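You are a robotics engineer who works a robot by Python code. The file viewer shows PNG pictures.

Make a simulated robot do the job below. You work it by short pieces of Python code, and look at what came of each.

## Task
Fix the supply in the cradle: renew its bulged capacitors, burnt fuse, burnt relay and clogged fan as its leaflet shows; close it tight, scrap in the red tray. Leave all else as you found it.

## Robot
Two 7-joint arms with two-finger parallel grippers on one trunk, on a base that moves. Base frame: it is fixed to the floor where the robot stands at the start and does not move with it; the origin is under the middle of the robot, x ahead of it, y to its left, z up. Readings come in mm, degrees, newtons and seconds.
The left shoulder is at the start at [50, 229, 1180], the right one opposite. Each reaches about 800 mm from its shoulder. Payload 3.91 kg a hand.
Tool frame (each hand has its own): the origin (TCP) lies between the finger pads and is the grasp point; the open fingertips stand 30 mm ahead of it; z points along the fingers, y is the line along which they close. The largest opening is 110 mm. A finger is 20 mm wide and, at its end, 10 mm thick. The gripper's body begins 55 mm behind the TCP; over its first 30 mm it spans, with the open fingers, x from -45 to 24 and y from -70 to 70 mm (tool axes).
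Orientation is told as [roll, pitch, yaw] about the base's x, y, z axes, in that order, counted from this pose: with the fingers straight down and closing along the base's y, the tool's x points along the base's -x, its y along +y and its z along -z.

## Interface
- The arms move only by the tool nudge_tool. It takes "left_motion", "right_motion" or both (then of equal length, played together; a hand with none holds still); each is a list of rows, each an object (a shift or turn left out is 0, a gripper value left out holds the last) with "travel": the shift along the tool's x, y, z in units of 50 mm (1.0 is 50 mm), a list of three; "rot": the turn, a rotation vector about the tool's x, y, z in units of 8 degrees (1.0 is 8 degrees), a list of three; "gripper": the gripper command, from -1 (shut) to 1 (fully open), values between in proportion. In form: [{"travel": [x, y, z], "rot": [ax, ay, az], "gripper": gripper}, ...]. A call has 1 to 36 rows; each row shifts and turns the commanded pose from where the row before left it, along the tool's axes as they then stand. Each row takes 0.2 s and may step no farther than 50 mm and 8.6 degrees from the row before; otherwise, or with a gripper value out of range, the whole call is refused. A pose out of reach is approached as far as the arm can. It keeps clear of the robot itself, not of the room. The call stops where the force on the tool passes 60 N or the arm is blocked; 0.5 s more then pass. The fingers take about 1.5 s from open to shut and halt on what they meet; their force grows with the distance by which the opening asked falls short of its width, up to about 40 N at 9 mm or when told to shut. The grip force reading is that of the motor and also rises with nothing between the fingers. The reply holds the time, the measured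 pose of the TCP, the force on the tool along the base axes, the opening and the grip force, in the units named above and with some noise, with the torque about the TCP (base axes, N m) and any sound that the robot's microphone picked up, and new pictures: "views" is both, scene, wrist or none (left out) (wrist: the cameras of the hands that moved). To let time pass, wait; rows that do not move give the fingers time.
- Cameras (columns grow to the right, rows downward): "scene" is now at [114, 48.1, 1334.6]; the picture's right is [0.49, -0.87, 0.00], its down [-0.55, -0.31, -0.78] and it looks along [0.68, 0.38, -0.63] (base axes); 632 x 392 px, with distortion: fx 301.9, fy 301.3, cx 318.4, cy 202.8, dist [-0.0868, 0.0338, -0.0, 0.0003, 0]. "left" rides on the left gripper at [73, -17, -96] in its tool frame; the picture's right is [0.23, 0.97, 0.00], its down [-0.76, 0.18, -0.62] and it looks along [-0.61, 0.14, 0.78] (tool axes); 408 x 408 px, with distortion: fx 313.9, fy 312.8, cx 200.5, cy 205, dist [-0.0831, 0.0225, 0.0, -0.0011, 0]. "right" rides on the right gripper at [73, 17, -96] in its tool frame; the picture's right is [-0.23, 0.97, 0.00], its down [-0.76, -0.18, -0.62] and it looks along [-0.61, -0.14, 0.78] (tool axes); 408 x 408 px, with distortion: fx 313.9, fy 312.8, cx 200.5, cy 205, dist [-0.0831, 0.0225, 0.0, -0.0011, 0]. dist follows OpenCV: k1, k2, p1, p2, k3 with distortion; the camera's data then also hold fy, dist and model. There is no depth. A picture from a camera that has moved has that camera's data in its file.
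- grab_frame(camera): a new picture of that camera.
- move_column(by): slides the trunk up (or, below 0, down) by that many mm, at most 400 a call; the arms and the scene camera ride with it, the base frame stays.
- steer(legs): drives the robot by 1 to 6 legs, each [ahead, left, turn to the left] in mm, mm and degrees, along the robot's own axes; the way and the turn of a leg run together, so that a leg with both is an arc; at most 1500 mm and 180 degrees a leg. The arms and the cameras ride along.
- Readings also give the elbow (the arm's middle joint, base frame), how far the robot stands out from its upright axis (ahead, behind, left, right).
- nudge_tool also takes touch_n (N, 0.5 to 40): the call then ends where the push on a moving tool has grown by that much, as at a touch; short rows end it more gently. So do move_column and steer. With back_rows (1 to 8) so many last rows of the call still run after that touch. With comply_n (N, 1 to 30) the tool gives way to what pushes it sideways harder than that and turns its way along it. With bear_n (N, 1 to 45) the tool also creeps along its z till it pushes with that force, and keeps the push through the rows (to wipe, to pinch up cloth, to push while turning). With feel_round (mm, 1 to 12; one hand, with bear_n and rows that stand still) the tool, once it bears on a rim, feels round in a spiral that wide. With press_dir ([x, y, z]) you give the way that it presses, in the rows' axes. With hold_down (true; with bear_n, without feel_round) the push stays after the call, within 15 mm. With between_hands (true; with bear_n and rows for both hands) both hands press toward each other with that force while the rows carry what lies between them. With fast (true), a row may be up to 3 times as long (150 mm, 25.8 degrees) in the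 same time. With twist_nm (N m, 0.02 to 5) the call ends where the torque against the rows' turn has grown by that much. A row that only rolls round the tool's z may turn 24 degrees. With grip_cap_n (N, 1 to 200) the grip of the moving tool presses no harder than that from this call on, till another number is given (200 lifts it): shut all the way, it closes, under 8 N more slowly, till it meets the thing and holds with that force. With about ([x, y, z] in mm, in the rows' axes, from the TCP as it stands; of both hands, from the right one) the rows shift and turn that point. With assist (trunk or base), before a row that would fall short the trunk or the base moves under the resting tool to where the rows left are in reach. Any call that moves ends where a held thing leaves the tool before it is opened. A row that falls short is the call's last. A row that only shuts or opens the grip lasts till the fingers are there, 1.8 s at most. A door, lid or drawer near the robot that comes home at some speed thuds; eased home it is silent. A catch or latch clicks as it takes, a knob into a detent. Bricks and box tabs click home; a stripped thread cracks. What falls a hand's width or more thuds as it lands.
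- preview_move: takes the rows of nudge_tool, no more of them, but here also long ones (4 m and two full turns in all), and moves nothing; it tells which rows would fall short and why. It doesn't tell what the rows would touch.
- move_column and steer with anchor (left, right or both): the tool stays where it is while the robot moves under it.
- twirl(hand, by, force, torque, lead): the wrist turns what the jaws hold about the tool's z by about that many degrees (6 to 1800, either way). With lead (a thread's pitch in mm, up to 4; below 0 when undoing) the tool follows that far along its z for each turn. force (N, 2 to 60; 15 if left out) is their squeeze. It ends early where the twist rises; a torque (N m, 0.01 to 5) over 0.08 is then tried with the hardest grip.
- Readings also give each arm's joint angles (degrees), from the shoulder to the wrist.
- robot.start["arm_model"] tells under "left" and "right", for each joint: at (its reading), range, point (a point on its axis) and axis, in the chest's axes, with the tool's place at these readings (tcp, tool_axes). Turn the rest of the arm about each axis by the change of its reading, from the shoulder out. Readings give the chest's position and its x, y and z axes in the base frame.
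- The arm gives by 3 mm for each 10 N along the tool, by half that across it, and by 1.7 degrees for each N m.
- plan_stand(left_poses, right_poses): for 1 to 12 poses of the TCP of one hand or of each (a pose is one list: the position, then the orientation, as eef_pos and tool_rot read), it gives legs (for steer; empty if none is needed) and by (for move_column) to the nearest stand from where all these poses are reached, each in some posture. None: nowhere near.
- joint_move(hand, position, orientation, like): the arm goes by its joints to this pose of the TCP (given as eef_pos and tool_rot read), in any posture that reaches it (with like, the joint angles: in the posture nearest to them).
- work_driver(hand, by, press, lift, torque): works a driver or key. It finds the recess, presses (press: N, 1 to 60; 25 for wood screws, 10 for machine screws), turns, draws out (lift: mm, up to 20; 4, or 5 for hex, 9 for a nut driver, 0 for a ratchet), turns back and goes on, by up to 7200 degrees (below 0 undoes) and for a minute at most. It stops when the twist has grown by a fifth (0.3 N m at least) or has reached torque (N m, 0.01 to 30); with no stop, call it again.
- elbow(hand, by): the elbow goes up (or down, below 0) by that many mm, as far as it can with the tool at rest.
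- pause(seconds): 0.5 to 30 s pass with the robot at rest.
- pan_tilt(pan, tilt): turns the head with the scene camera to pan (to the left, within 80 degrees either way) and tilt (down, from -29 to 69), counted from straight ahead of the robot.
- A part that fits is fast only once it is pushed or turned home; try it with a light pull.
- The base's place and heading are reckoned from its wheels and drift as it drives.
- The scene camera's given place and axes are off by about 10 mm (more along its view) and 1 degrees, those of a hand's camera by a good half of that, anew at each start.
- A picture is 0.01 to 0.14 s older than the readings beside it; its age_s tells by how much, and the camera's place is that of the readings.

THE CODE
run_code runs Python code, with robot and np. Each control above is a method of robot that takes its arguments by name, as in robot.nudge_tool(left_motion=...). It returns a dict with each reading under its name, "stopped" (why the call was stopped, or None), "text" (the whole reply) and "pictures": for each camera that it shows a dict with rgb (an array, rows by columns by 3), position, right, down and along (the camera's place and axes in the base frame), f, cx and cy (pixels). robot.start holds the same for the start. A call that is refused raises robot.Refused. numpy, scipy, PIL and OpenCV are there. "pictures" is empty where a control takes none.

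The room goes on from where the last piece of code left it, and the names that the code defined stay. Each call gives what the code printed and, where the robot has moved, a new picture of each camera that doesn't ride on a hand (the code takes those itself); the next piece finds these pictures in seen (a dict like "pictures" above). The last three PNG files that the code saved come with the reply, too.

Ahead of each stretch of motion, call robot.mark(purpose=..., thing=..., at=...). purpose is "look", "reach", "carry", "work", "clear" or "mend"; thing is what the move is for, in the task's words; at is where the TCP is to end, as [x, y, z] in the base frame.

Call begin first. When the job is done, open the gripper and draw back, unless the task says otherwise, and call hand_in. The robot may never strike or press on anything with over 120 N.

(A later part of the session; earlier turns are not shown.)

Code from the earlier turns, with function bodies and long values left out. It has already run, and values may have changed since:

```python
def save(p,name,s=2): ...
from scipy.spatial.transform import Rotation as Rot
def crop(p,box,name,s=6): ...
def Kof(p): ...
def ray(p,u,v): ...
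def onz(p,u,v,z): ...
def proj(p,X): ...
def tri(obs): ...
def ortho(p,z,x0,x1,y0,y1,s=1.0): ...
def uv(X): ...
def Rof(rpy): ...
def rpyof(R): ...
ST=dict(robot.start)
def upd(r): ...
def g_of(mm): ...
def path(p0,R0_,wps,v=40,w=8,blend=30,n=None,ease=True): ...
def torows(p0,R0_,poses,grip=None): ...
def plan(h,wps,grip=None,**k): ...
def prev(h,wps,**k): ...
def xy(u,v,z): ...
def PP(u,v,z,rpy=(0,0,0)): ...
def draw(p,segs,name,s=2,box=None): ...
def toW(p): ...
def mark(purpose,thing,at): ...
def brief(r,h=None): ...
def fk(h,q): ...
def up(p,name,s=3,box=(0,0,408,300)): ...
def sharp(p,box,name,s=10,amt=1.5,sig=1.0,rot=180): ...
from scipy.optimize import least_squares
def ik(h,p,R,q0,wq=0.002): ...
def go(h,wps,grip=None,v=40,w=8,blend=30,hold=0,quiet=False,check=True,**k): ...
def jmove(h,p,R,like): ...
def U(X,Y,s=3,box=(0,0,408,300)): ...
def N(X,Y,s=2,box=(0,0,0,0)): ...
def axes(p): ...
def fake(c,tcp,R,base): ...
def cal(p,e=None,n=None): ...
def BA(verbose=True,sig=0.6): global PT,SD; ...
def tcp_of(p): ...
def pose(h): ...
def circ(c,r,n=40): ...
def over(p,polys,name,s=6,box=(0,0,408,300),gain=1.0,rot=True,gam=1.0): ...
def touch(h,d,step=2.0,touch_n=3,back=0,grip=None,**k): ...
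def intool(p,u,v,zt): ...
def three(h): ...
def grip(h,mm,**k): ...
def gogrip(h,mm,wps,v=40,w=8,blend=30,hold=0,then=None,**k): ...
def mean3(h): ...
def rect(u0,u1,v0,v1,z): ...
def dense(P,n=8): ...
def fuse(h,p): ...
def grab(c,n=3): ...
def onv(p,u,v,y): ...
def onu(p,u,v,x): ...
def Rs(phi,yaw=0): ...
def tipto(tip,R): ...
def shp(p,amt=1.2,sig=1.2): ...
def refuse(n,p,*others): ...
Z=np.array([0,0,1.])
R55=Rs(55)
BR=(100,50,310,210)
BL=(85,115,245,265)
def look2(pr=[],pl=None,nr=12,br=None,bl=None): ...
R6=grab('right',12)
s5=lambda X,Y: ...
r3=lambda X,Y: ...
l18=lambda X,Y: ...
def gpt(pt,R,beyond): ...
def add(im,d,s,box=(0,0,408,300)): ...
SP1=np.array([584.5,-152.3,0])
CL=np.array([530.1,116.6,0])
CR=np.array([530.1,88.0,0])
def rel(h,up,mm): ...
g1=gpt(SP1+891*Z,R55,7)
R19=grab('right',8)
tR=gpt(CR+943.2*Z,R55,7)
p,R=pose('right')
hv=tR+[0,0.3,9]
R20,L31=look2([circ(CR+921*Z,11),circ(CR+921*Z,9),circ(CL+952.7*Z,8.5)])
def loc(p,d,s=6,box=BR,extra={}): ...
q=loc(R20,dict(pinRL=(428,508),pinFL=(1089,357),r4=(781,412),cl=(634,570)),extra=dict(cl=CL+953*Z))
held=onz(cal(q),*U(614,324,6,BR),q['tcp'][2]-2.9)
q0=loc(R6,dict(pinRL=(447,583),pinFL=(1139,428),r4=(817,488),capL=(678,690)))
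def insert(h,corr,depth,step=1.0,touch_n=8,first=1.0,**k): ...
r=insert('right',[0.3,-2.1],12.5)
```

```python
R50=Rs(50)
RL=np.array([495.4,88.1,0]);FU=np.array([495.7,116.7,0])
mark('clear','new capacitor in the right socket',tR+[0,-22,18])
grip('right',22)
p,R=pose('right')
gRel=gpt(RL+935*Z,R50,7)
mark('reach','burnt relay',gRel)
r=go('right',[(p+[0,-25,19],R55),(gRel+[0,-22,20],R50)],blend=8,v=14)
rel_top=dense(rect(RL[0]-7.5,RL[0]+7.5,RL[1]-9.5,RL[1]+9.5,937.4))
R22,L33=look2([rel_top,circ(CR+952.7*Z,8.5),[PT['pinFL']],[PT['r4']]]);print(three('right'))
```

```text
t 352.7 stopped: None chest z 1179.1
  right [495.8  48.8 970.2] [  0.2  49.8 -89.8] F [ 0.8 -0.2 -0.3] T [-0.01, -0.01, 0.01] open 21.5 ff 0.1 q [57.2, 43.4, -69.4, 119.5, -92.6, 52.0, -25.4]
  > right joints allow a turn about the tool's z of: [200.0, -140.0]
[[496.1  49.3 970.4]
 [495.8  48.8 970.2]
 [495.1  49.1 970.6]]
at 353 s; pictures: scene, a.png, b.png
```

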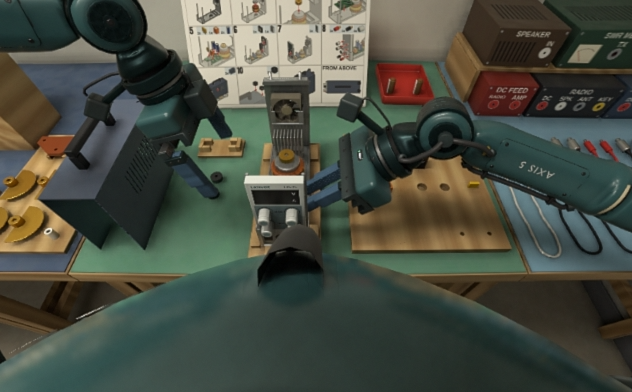

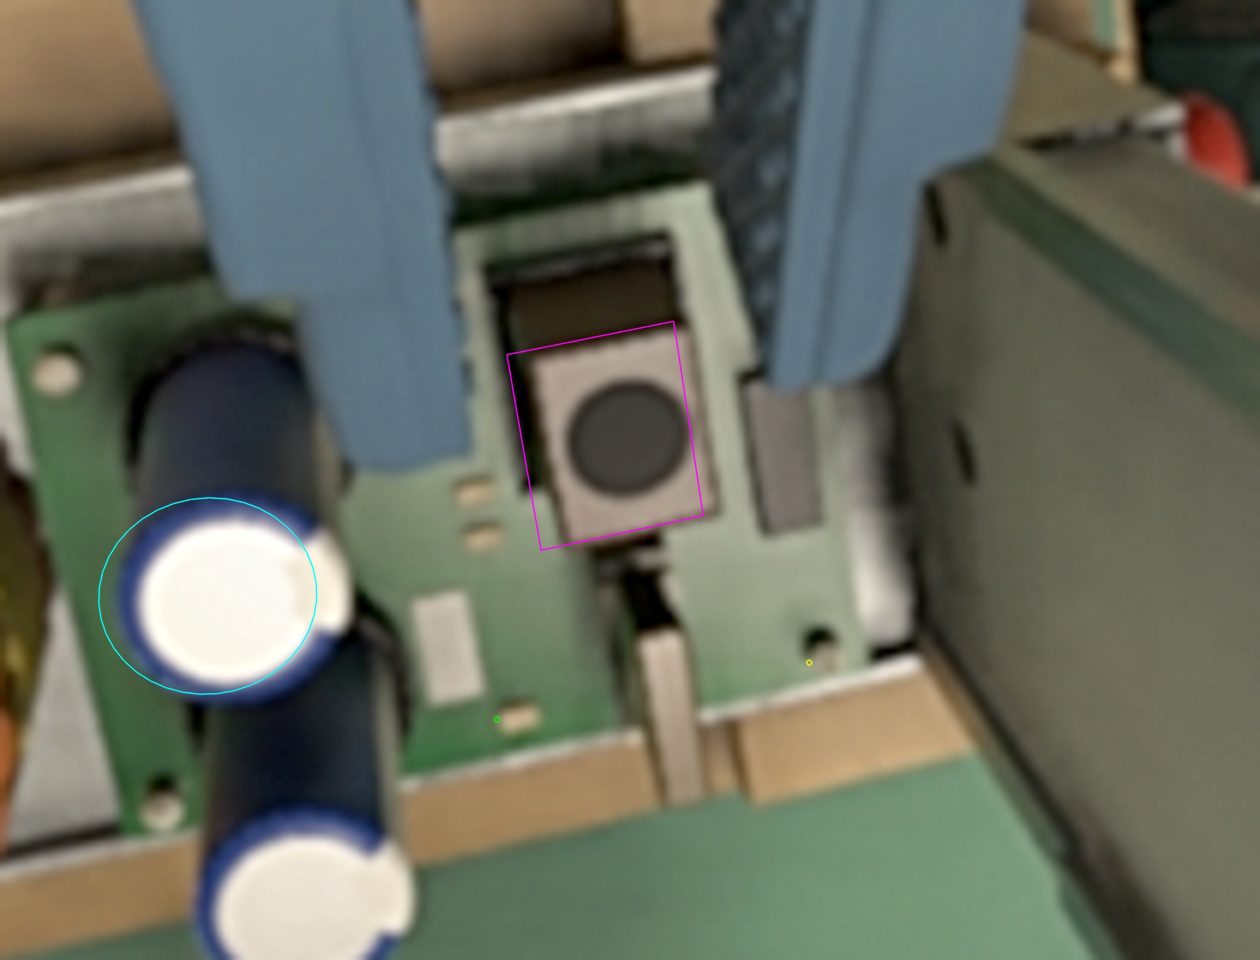

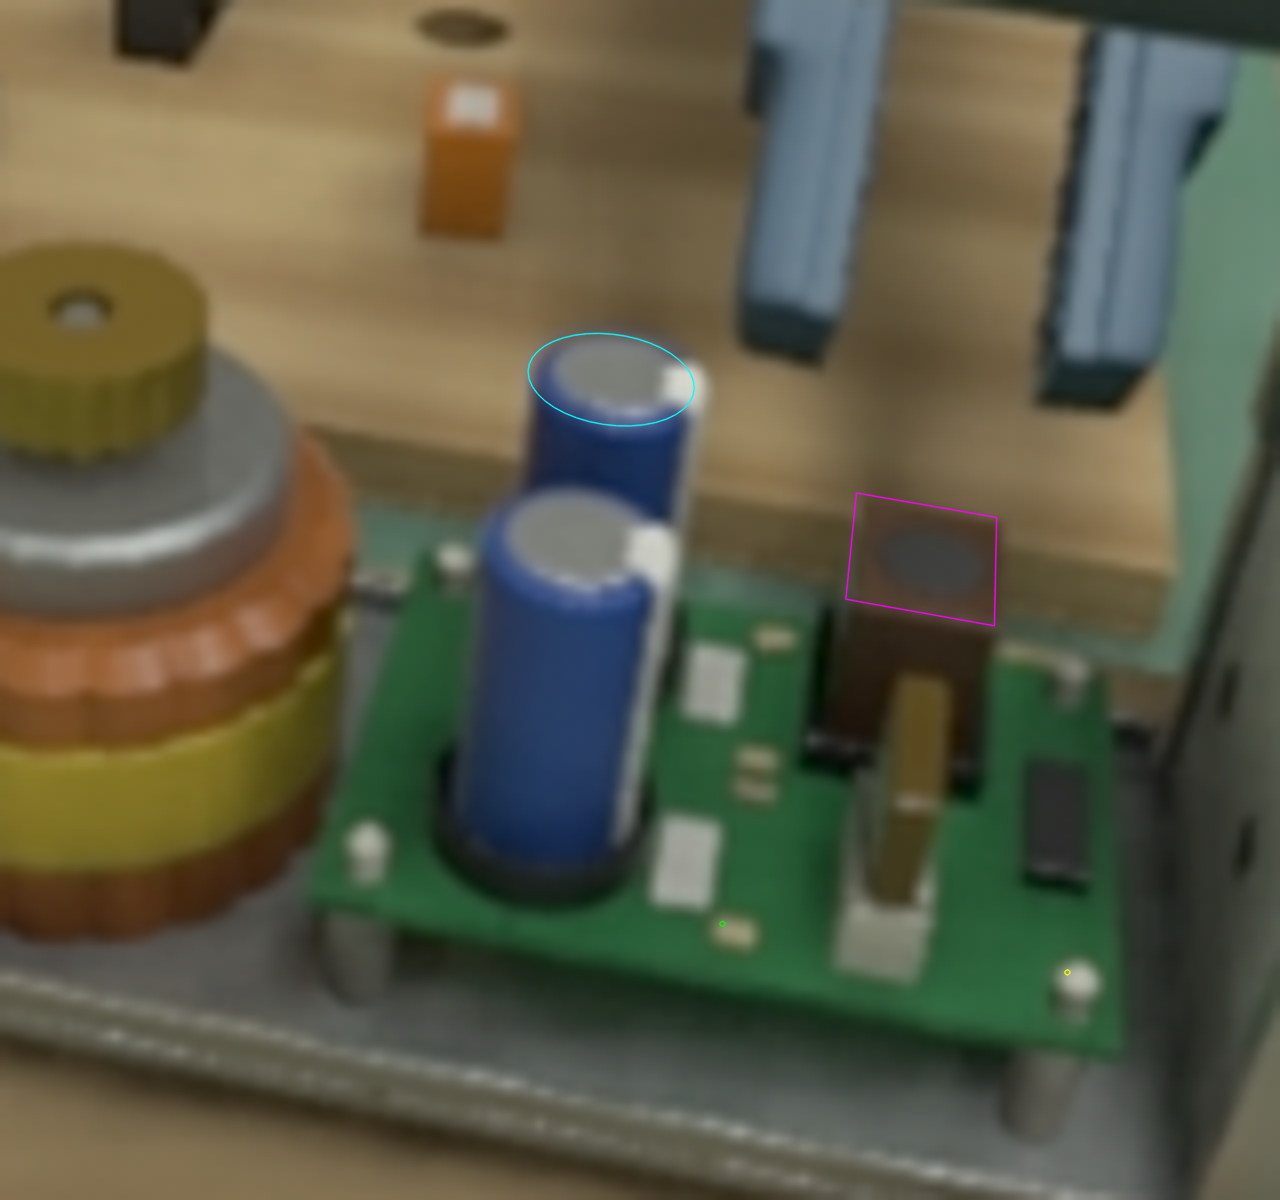

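```python
q=loc(R22,dict(pinRL=(164,810),pinFL=(824,660),r4=(518,718),pinRR=(57,373),r2=(475,493),r3=(483,537),padL=(449,648),relay=(628,438)))
def goq(h,q,tgt,R,**k):   # go to tgt, taking the located pose q as the present one
    p,Rp=pose(h); return go(h,[(p+np.array(tgt)-q['tcp'],R)],**k)
r=goq('right',q,gRel,R50,v=5,touch_n=5)
assert r['stopped'] is None
r=grip('right',0,grip_cap_n=35);brief(r,'right')
G_rel=pose('right');R23=grab('right',12);over(shp(R23),[rel_top],'c.png',6,BR,gam=0.8)
mark('work','burnt relay: pull out',gRel+[0,0,13])
r=touch('right',[0,0,13],step=1.5,touch_n=25)
R24,L34=look2([])
```

```text
loc [497.6  48.  971. ] [1.89, -0.78, 0.81, 0.02, -0.02, -0.07] [[0.3, 0.0], [-0.4, -0.1], [0.3, 0.1], [-0.1, 0.2], [0.0, -0.3], [-0.0, -0.2], [0.1, 0.1], [-0.0, 0.2]]
t 354.8 stopped: None chest z 1179.1
  right [493.1  71.3 947.9] [ -0.8  49.9 -90.8] F [0.1 0.9 0.2] T [0.03, -0.02, 0.01] open 21.5 ff 0.1 q [55.4, 39.4, -71.8, 117.4, -97.6, 50.3, -23.0]
  > right joints allow a turn about the tool's z of: [200.0, -150.0]
t 355.7 stopped: None chest z 1179.1
  right [494.1  70.9 949. ] [ -0.4  49.9 -90.6] F [3.2 0.2 0.1] T [0.02, 0.0, 0.01] open 14.0 ff 30.0 q [55.4, 39.4, -71.7, 117.4, -97.8, 50.2, -23.1]
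  > left_mean force: [-0.04, -0.19, 0.08]
  > right_mean force: [1.89, 0.89, 0.01]
  > right joints allow a turn about the tool's z of: [200.0, -150.0]
t 357.8 stopped: None chest z 1179.1
  right [493.2  70.9 960.9] [ -0.5  49.9 -90.6] F [ 0.7 -0.4 -0.5] T [0.0, -0.02, 0.02] open 14.0 ff 29.8 q [56.6, 39.5, -70.9, 118.3, -96.9, 51.3, -21.9]
  > right joints allow a turn about the tool's z of: [200.0, -150.0]
  > heard: pop
at 358 s; pictures: scene, c.png, a.png, b.png
```

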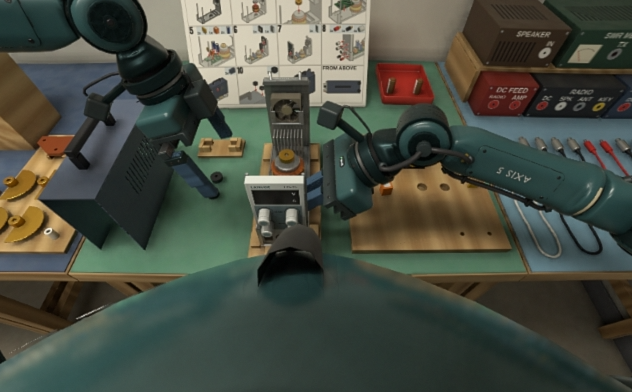

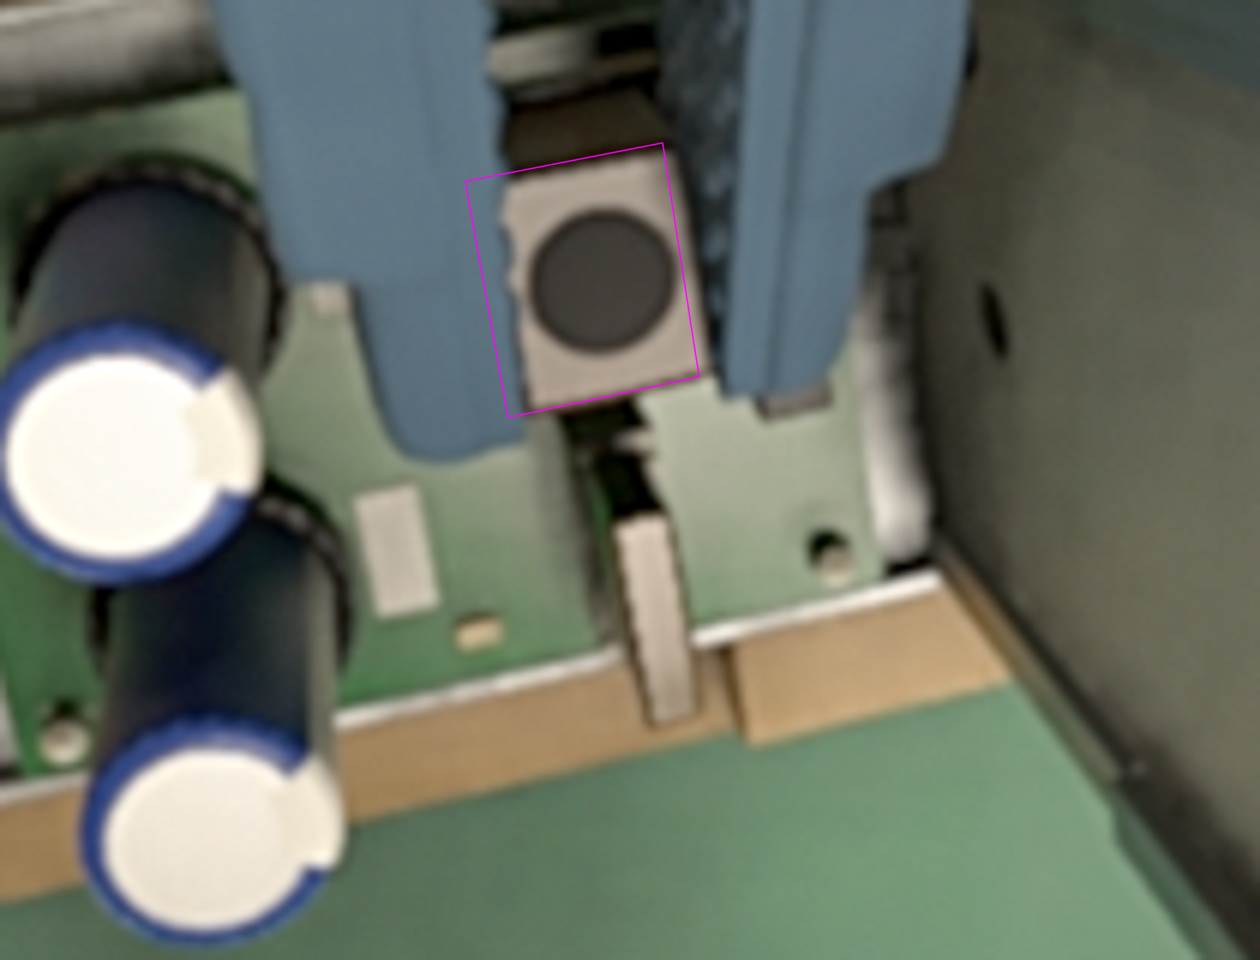

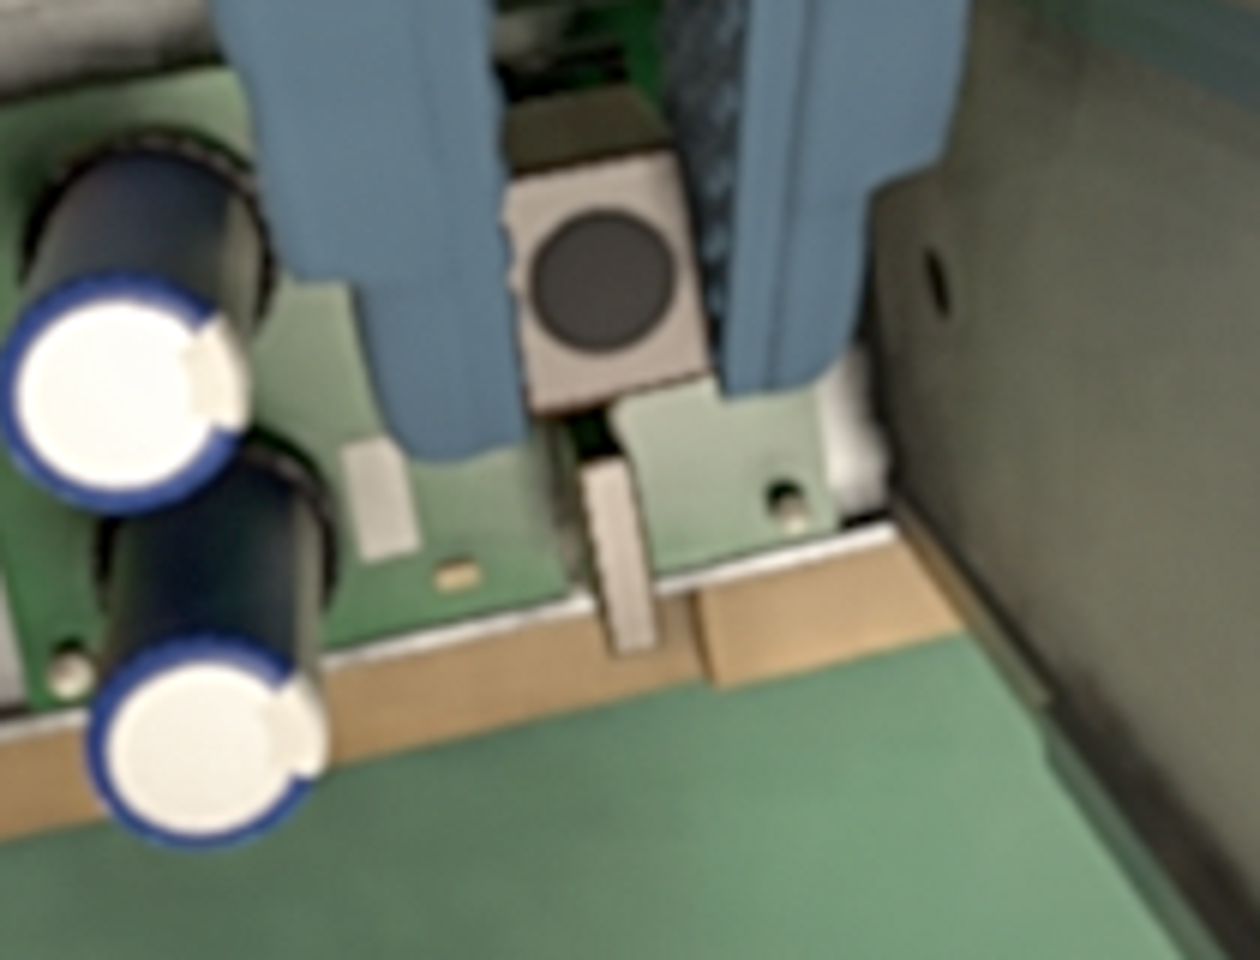

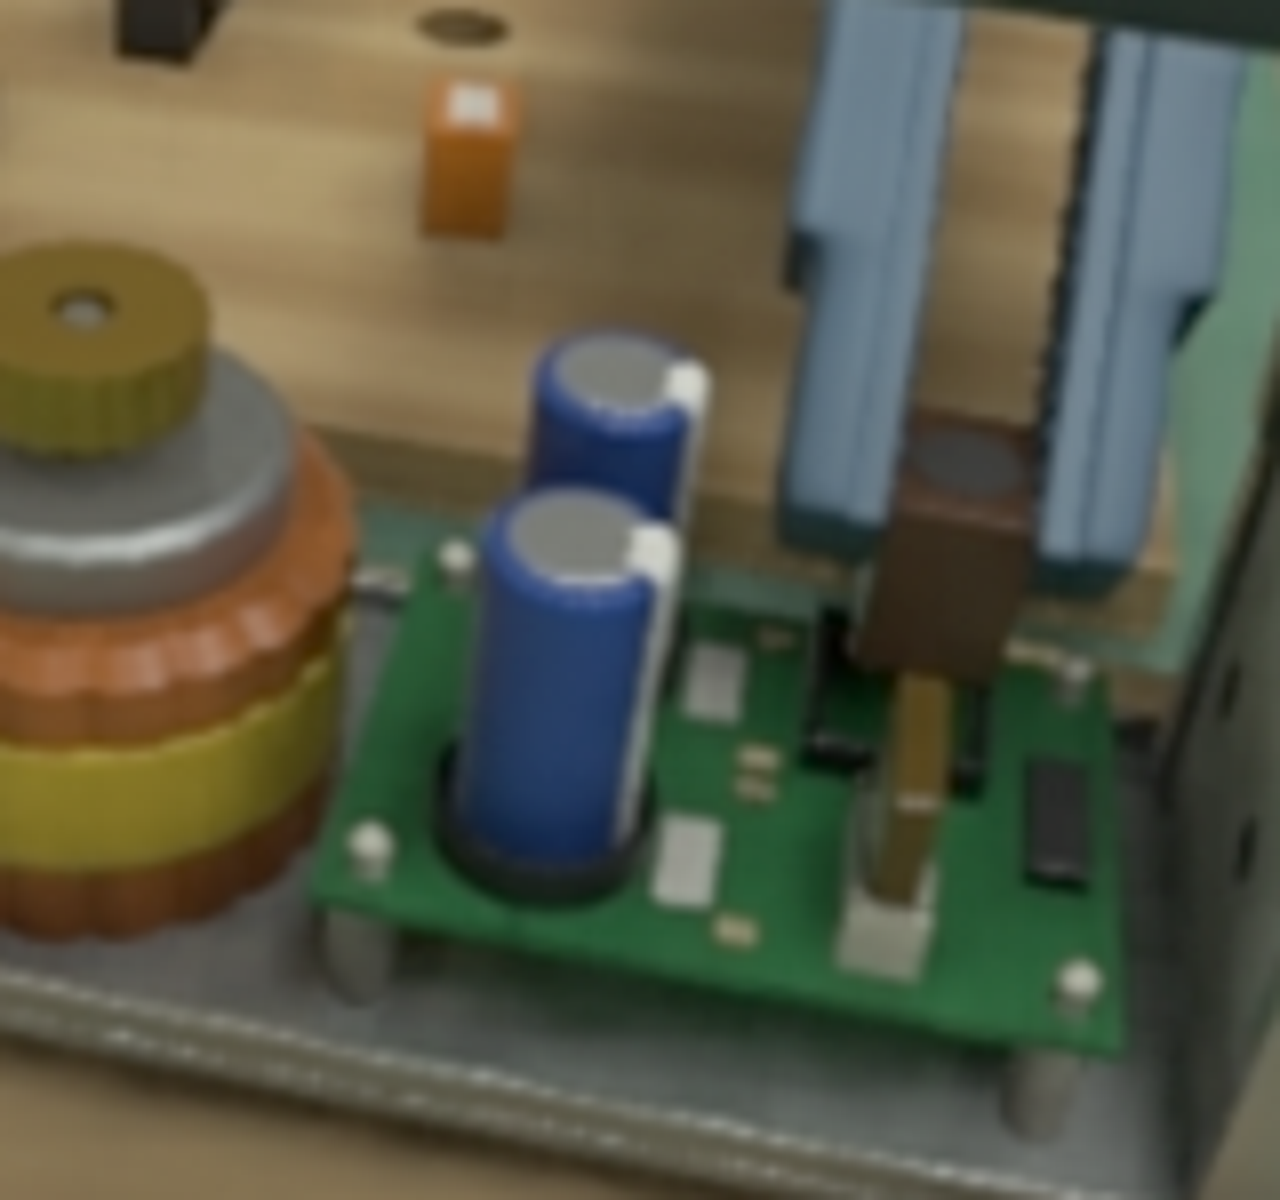

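```python
RT=Rs(50,-88)
tC=gpt([906,-176.6,882],RT,7)
mark('carry','burnt relay to the red tray',tC)
r=go('right',[([497,0,1000],R50),([700,-160,1010],Rs(50,-60)),(tC+[-18,0,60],RT),(tC+[0,0,8],RT)],blend=60,v=40,w=7)
r=touch('right',[0,0,-14],step=2.0,touch_n=3)
R25=grab('right',6);over(shp(R25),[],'a.png',3,gam=0.8)
L35=grab('left',16);over(L35,[],'b.png',12,(85,120,175,200),gam=0.7)
```

```text
t 361.7 stopped: None chest z 1179.5
  right [ 888.7 -177.3  906. ] [   0.1   49.9 -178. ] F [ 0.3 -0.2 -0.2] T [-0.02, 0.05, 0.02] open 14.0 ff 29.5 q [66.9, 18.2, -63.7, 38.5, -137.2, 36.5, 25.3]
  > right joints allow a turn about the tool's z of: [160.0, -210.0]
t 363.6 stopped: stopped in row 7 (right hand): the force on the tool changed by as much as was asked; the commanded pose now lies on the row's line, as far along as the tool got chest z 1179.4
  right [ 889.3 -175.6  896.7] [  -0.   50. -178.] F [0.7 0.5 0.7] T [-0.0, -0.01, 0.04] open 14.0 ff 30.0 q [66.5, 17.1, -63.7, 36.1, -136.7, 34.7, 24.3]
  > right joints allow a turn about the tool's z of: [160.0, -210.0]
  > stopped in row 7 (right hand): the force on the tool changed by as much as was asked; the commanded pose now lies on the row's line, as far along as the tool got
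at 364 s; pictures: scene, a.png, b.png
```

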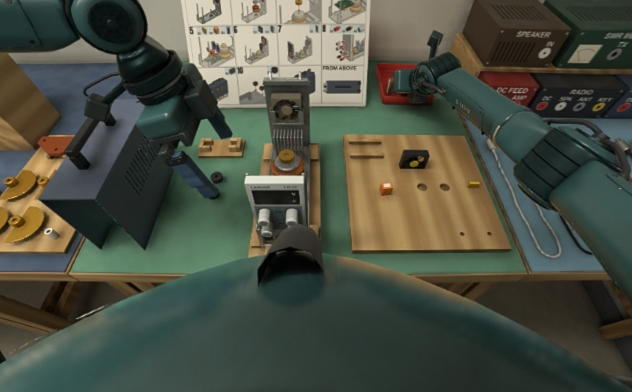

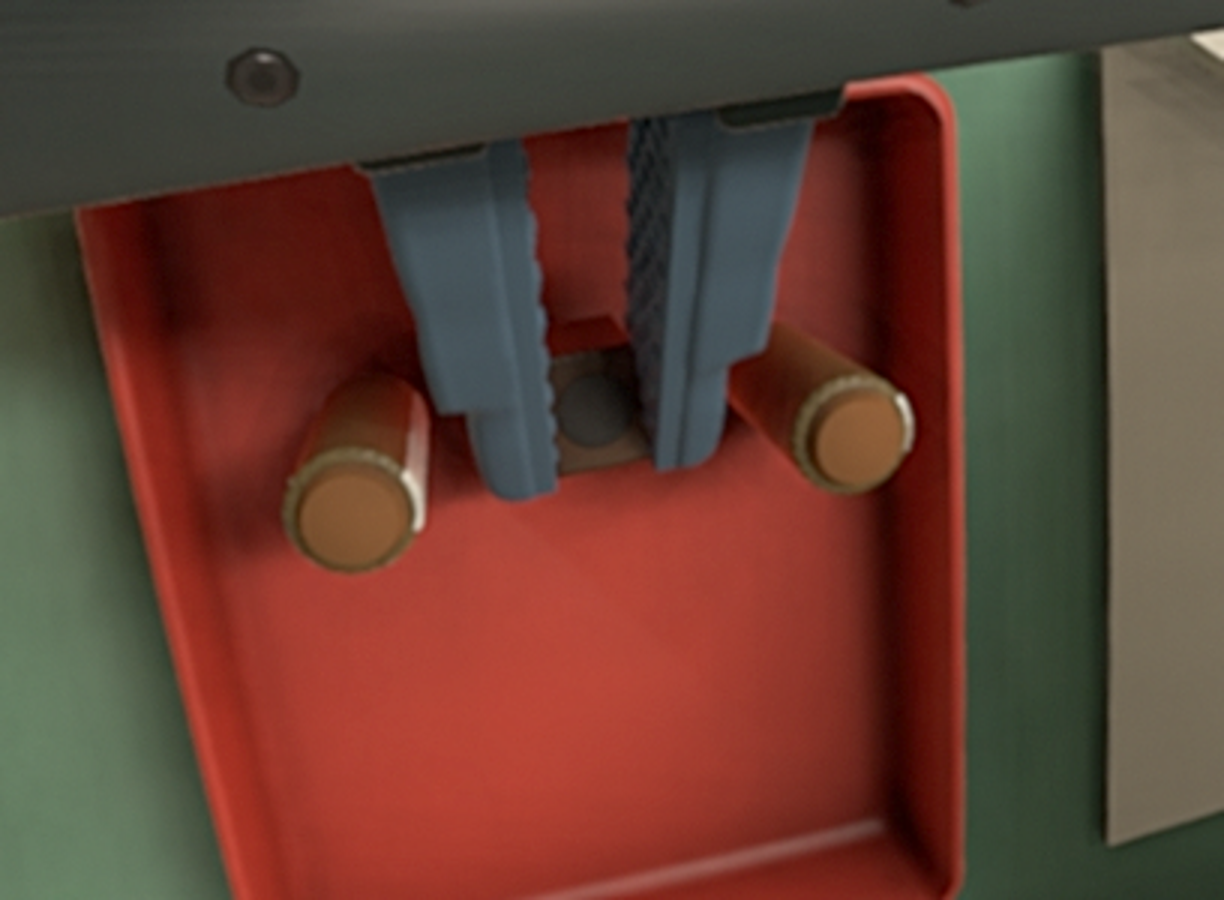

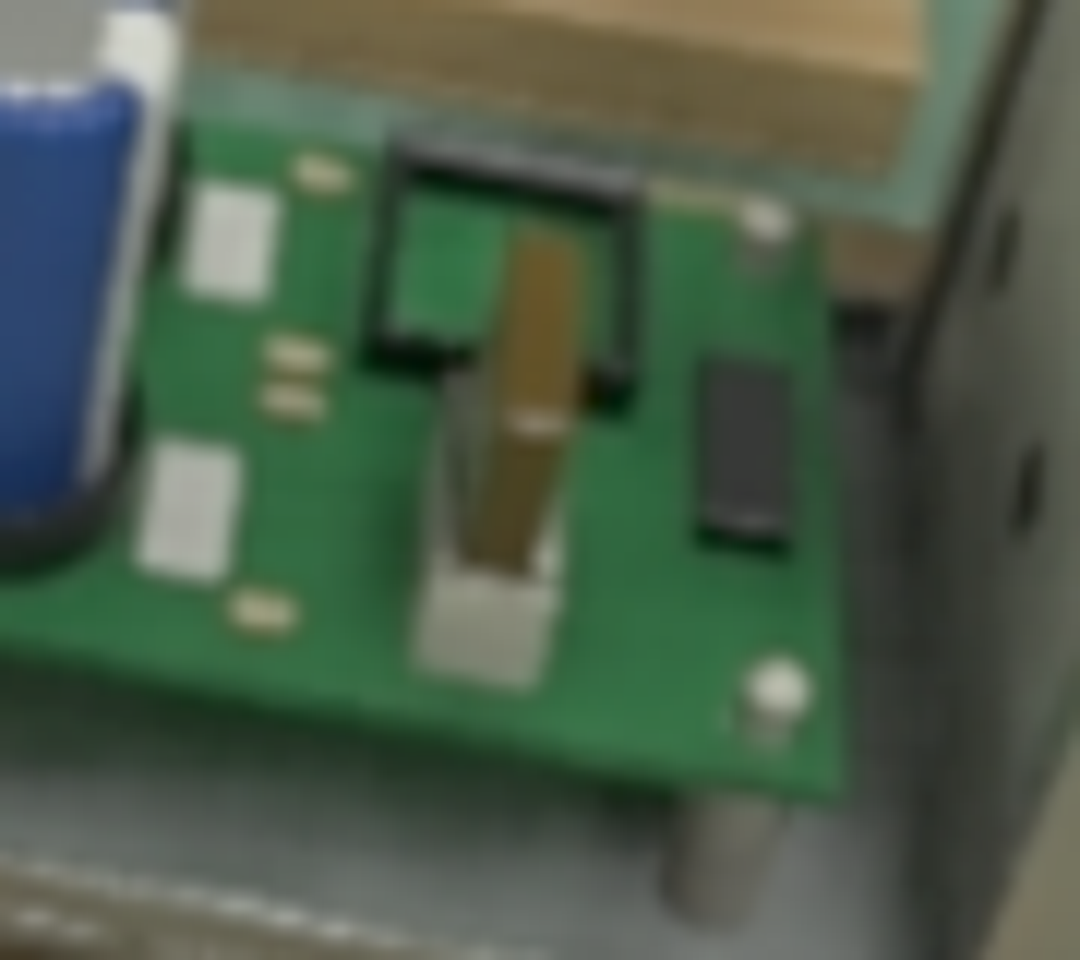

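```python
bh=(85,120,175,200)
print('holder top',onv(cal(L35),*U(490,578,12,bh),128.5),'foot',onv(cal(L35),*U(477,680,12,bh),128.5))
R58=Rs(58)
gF=tipto([495.7,120.0,934.6],R58)
p,R=pose('right')
mark('clear','burnt relay in the red tray',p+[-25,0,50])
grip('right',19)
mark('reach','burnt fuse',gF)
rows=plan('right',[(p+[-20,0,50],R),([700,-160,1010],Rs(53,-60)),([497,-5,1000],R58),(gF+[0,-27,20],R58)],blend=50,v=40,w=7)
rows[5]['gripper']=g_of(12)
t=robot.preview_move(right_motion=rows)['text'];assert 'every row is in reach' in t,t
r=upd(robot.nudge_tool(right_motion=rows));brief(r,'right')
fu_top=dense(rect(FU[0]-2.5,FU[0]+2.5,FU[1]-9.3,FU[1]+9.3,937.5))
R26,L36=look2([fu_top,[PT['pinFL']],[PT['r4']]]);print(three('right'))
```

```text
holder top [494.9 128.5 925.5] foot [494.1 128.5 916.4]
t 368.1 stopped: None chest z 1179.6
  right [495.   65.8 970. ] [ -0.  58. -90.] F [ 0.2  0.2 -1.1] T [-0.02, 0.01, 0.0] open 12.1 ff 0.0 q [53.8, 42.8, -69.7, 118.2, -89.5, 43.7, -30.8]
  > right joints allow a turn about the tool's z of: [200.0, -140.0]
[[495.1  66.2 970.5]
 [495.   65.8 970. ]
 [494.1  66.3 970.1]]
at 368 s; pictures: scene, a.png, b.png
```

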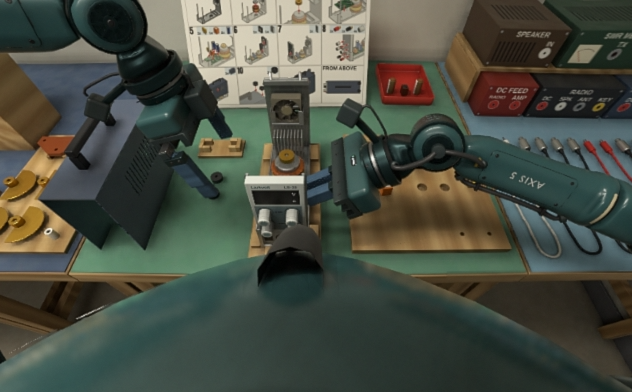

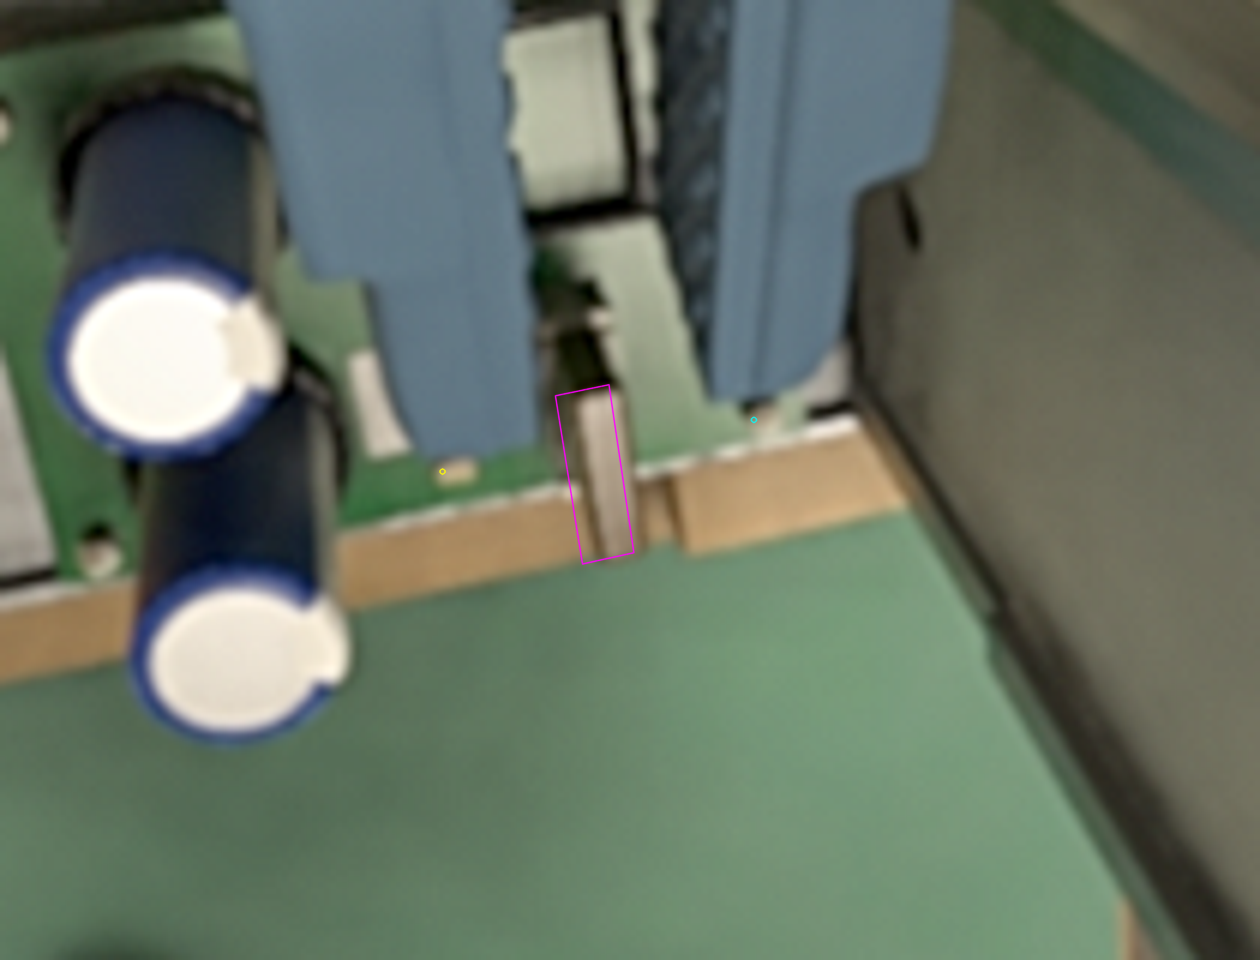

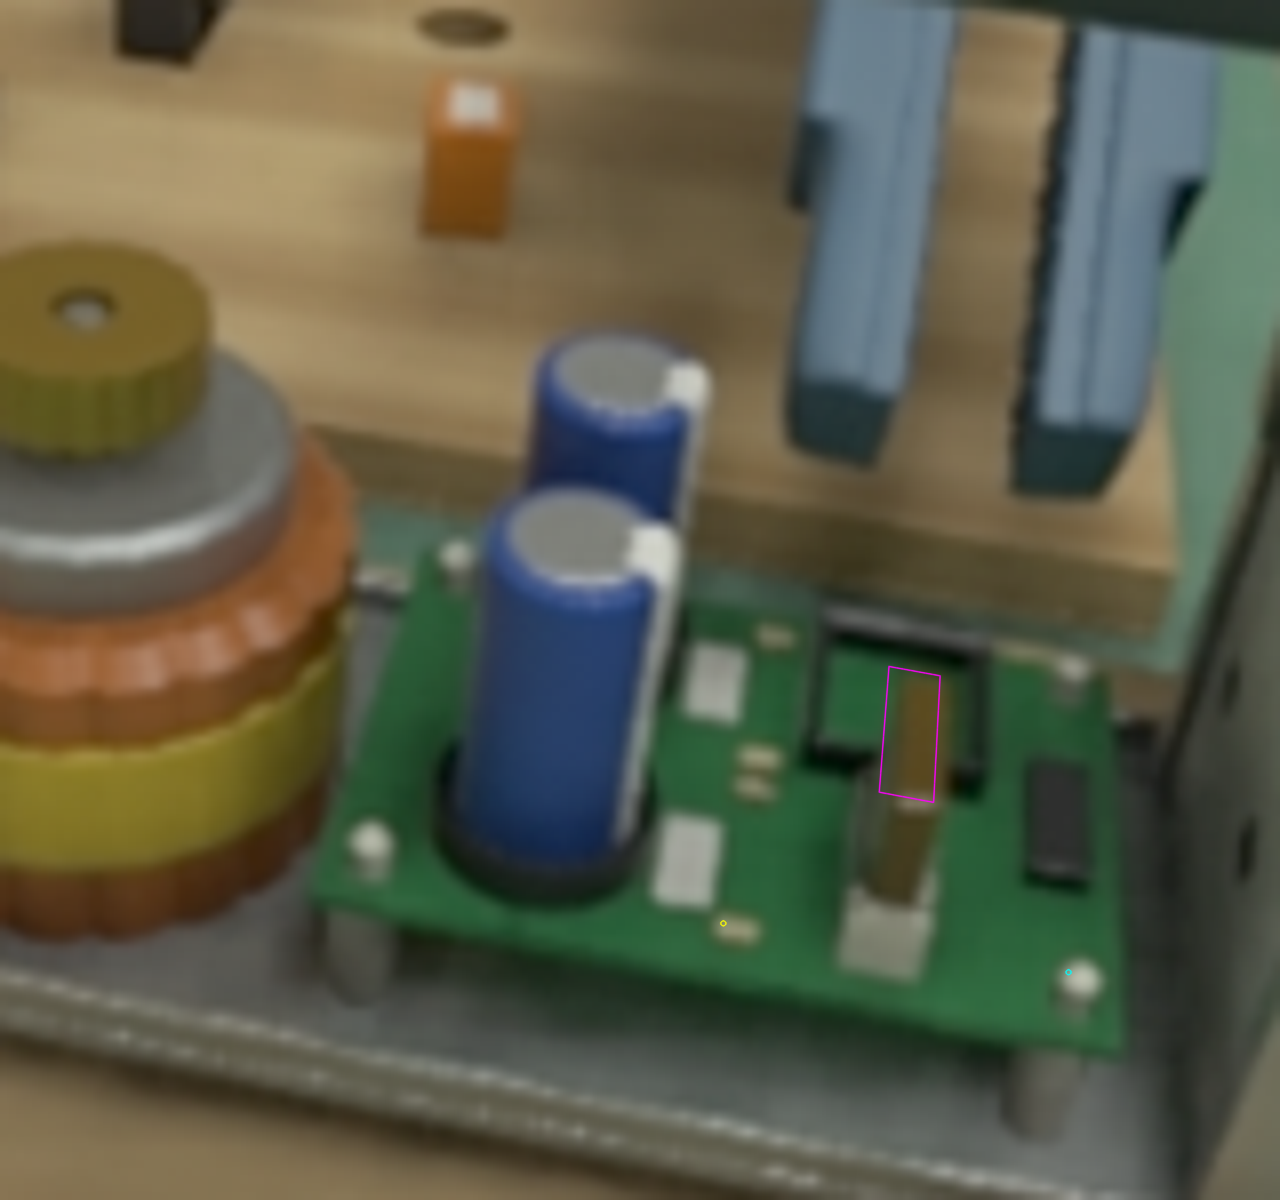

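```python
q=loc(R26,dict(pinRL=(100,559),r4=(457,471),fuseR=(599,393),fuseL=(623,555),cr=(164,355),cl=(240,656)),extra=dict(cr=CR+953*Z,cl=CL+953*Z))
gF=tipto([495.7,119.7,935.4],R58)
r=goq('right',q,gF,R58,v=5,touch_n=4)
assert r['stopped'] is None
r=grip('right',0,grip_cap_n=35);brief(r,'right')
G_fu=pose('right');R27=grab('right',12);L37=grab('left',8);over(L37,[],'c.png',8,BL,gam=0.75)
mark('work','burnt fuse: pull out',gF+[0,0,16])
r=touch('right',[0,0,16],step=1.5,touch_n=25)
R28,L38=look2([])
```

```text
loc [496.3  66.2 969.2] [1.31, 0.39, -0.79, -0.07, -0.05, -0.01] [[0.1, 0.1], [0.2, 0.1], [-0.1, 0.2], [0.2, 0.2], [-0.3, -0.5], [0.1, -0.0]]
t 370.1 stopped: None chest z 1179.6
  right [494.6  94.1 951.9] [  0.1  58.  -89.9] F [-1.   0.3 -0.5] T [-0.01, 0.0, -0.05] open 12.1 ff 0.1 q [52.9, 37.7, -72.1, 115.4, -95.0, 42.1, -28.1]
  > right joints allow a turn about the tool's z of: [200.0, -140.0]
t 371.3 stopped: None chest z 1179.6
  right [494.6  94.1 951.8] [  0.1  58.  -89.9] F [ 0.2  0.2 -0.4] T [-0.02, 0.01, -0.01] open 3.7 ff 39.8 q [52.9, 37.7, -72.1, 115.4, -95.0, 42.1, -28.1]
  > left_mean force: [0.1, -0.2, -0.02]
  > right_mean force: [-0.06, -0.25, -0.11]
  > right joints allow a turn about the tool's z of: [200.0, -140.0]
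t 374.0 stopped: None chest z 1179.6
  right [495.1  93.2 969.1] [  0.1  58.  -90. ] F [ 0.3 -0.3 -0.5] T [0.01, 0.03, -0.02] open 3.7 ff 40.4 q [54.6, 37.9, -71.1, 116.7, -94.5, 43.5, -26.0]
  > right joints allow a turn about the tool's z of: [200.0, -140.0]
  > heard: pop
at 374 s; pictures: scene, c.png, a.png, b.png
```

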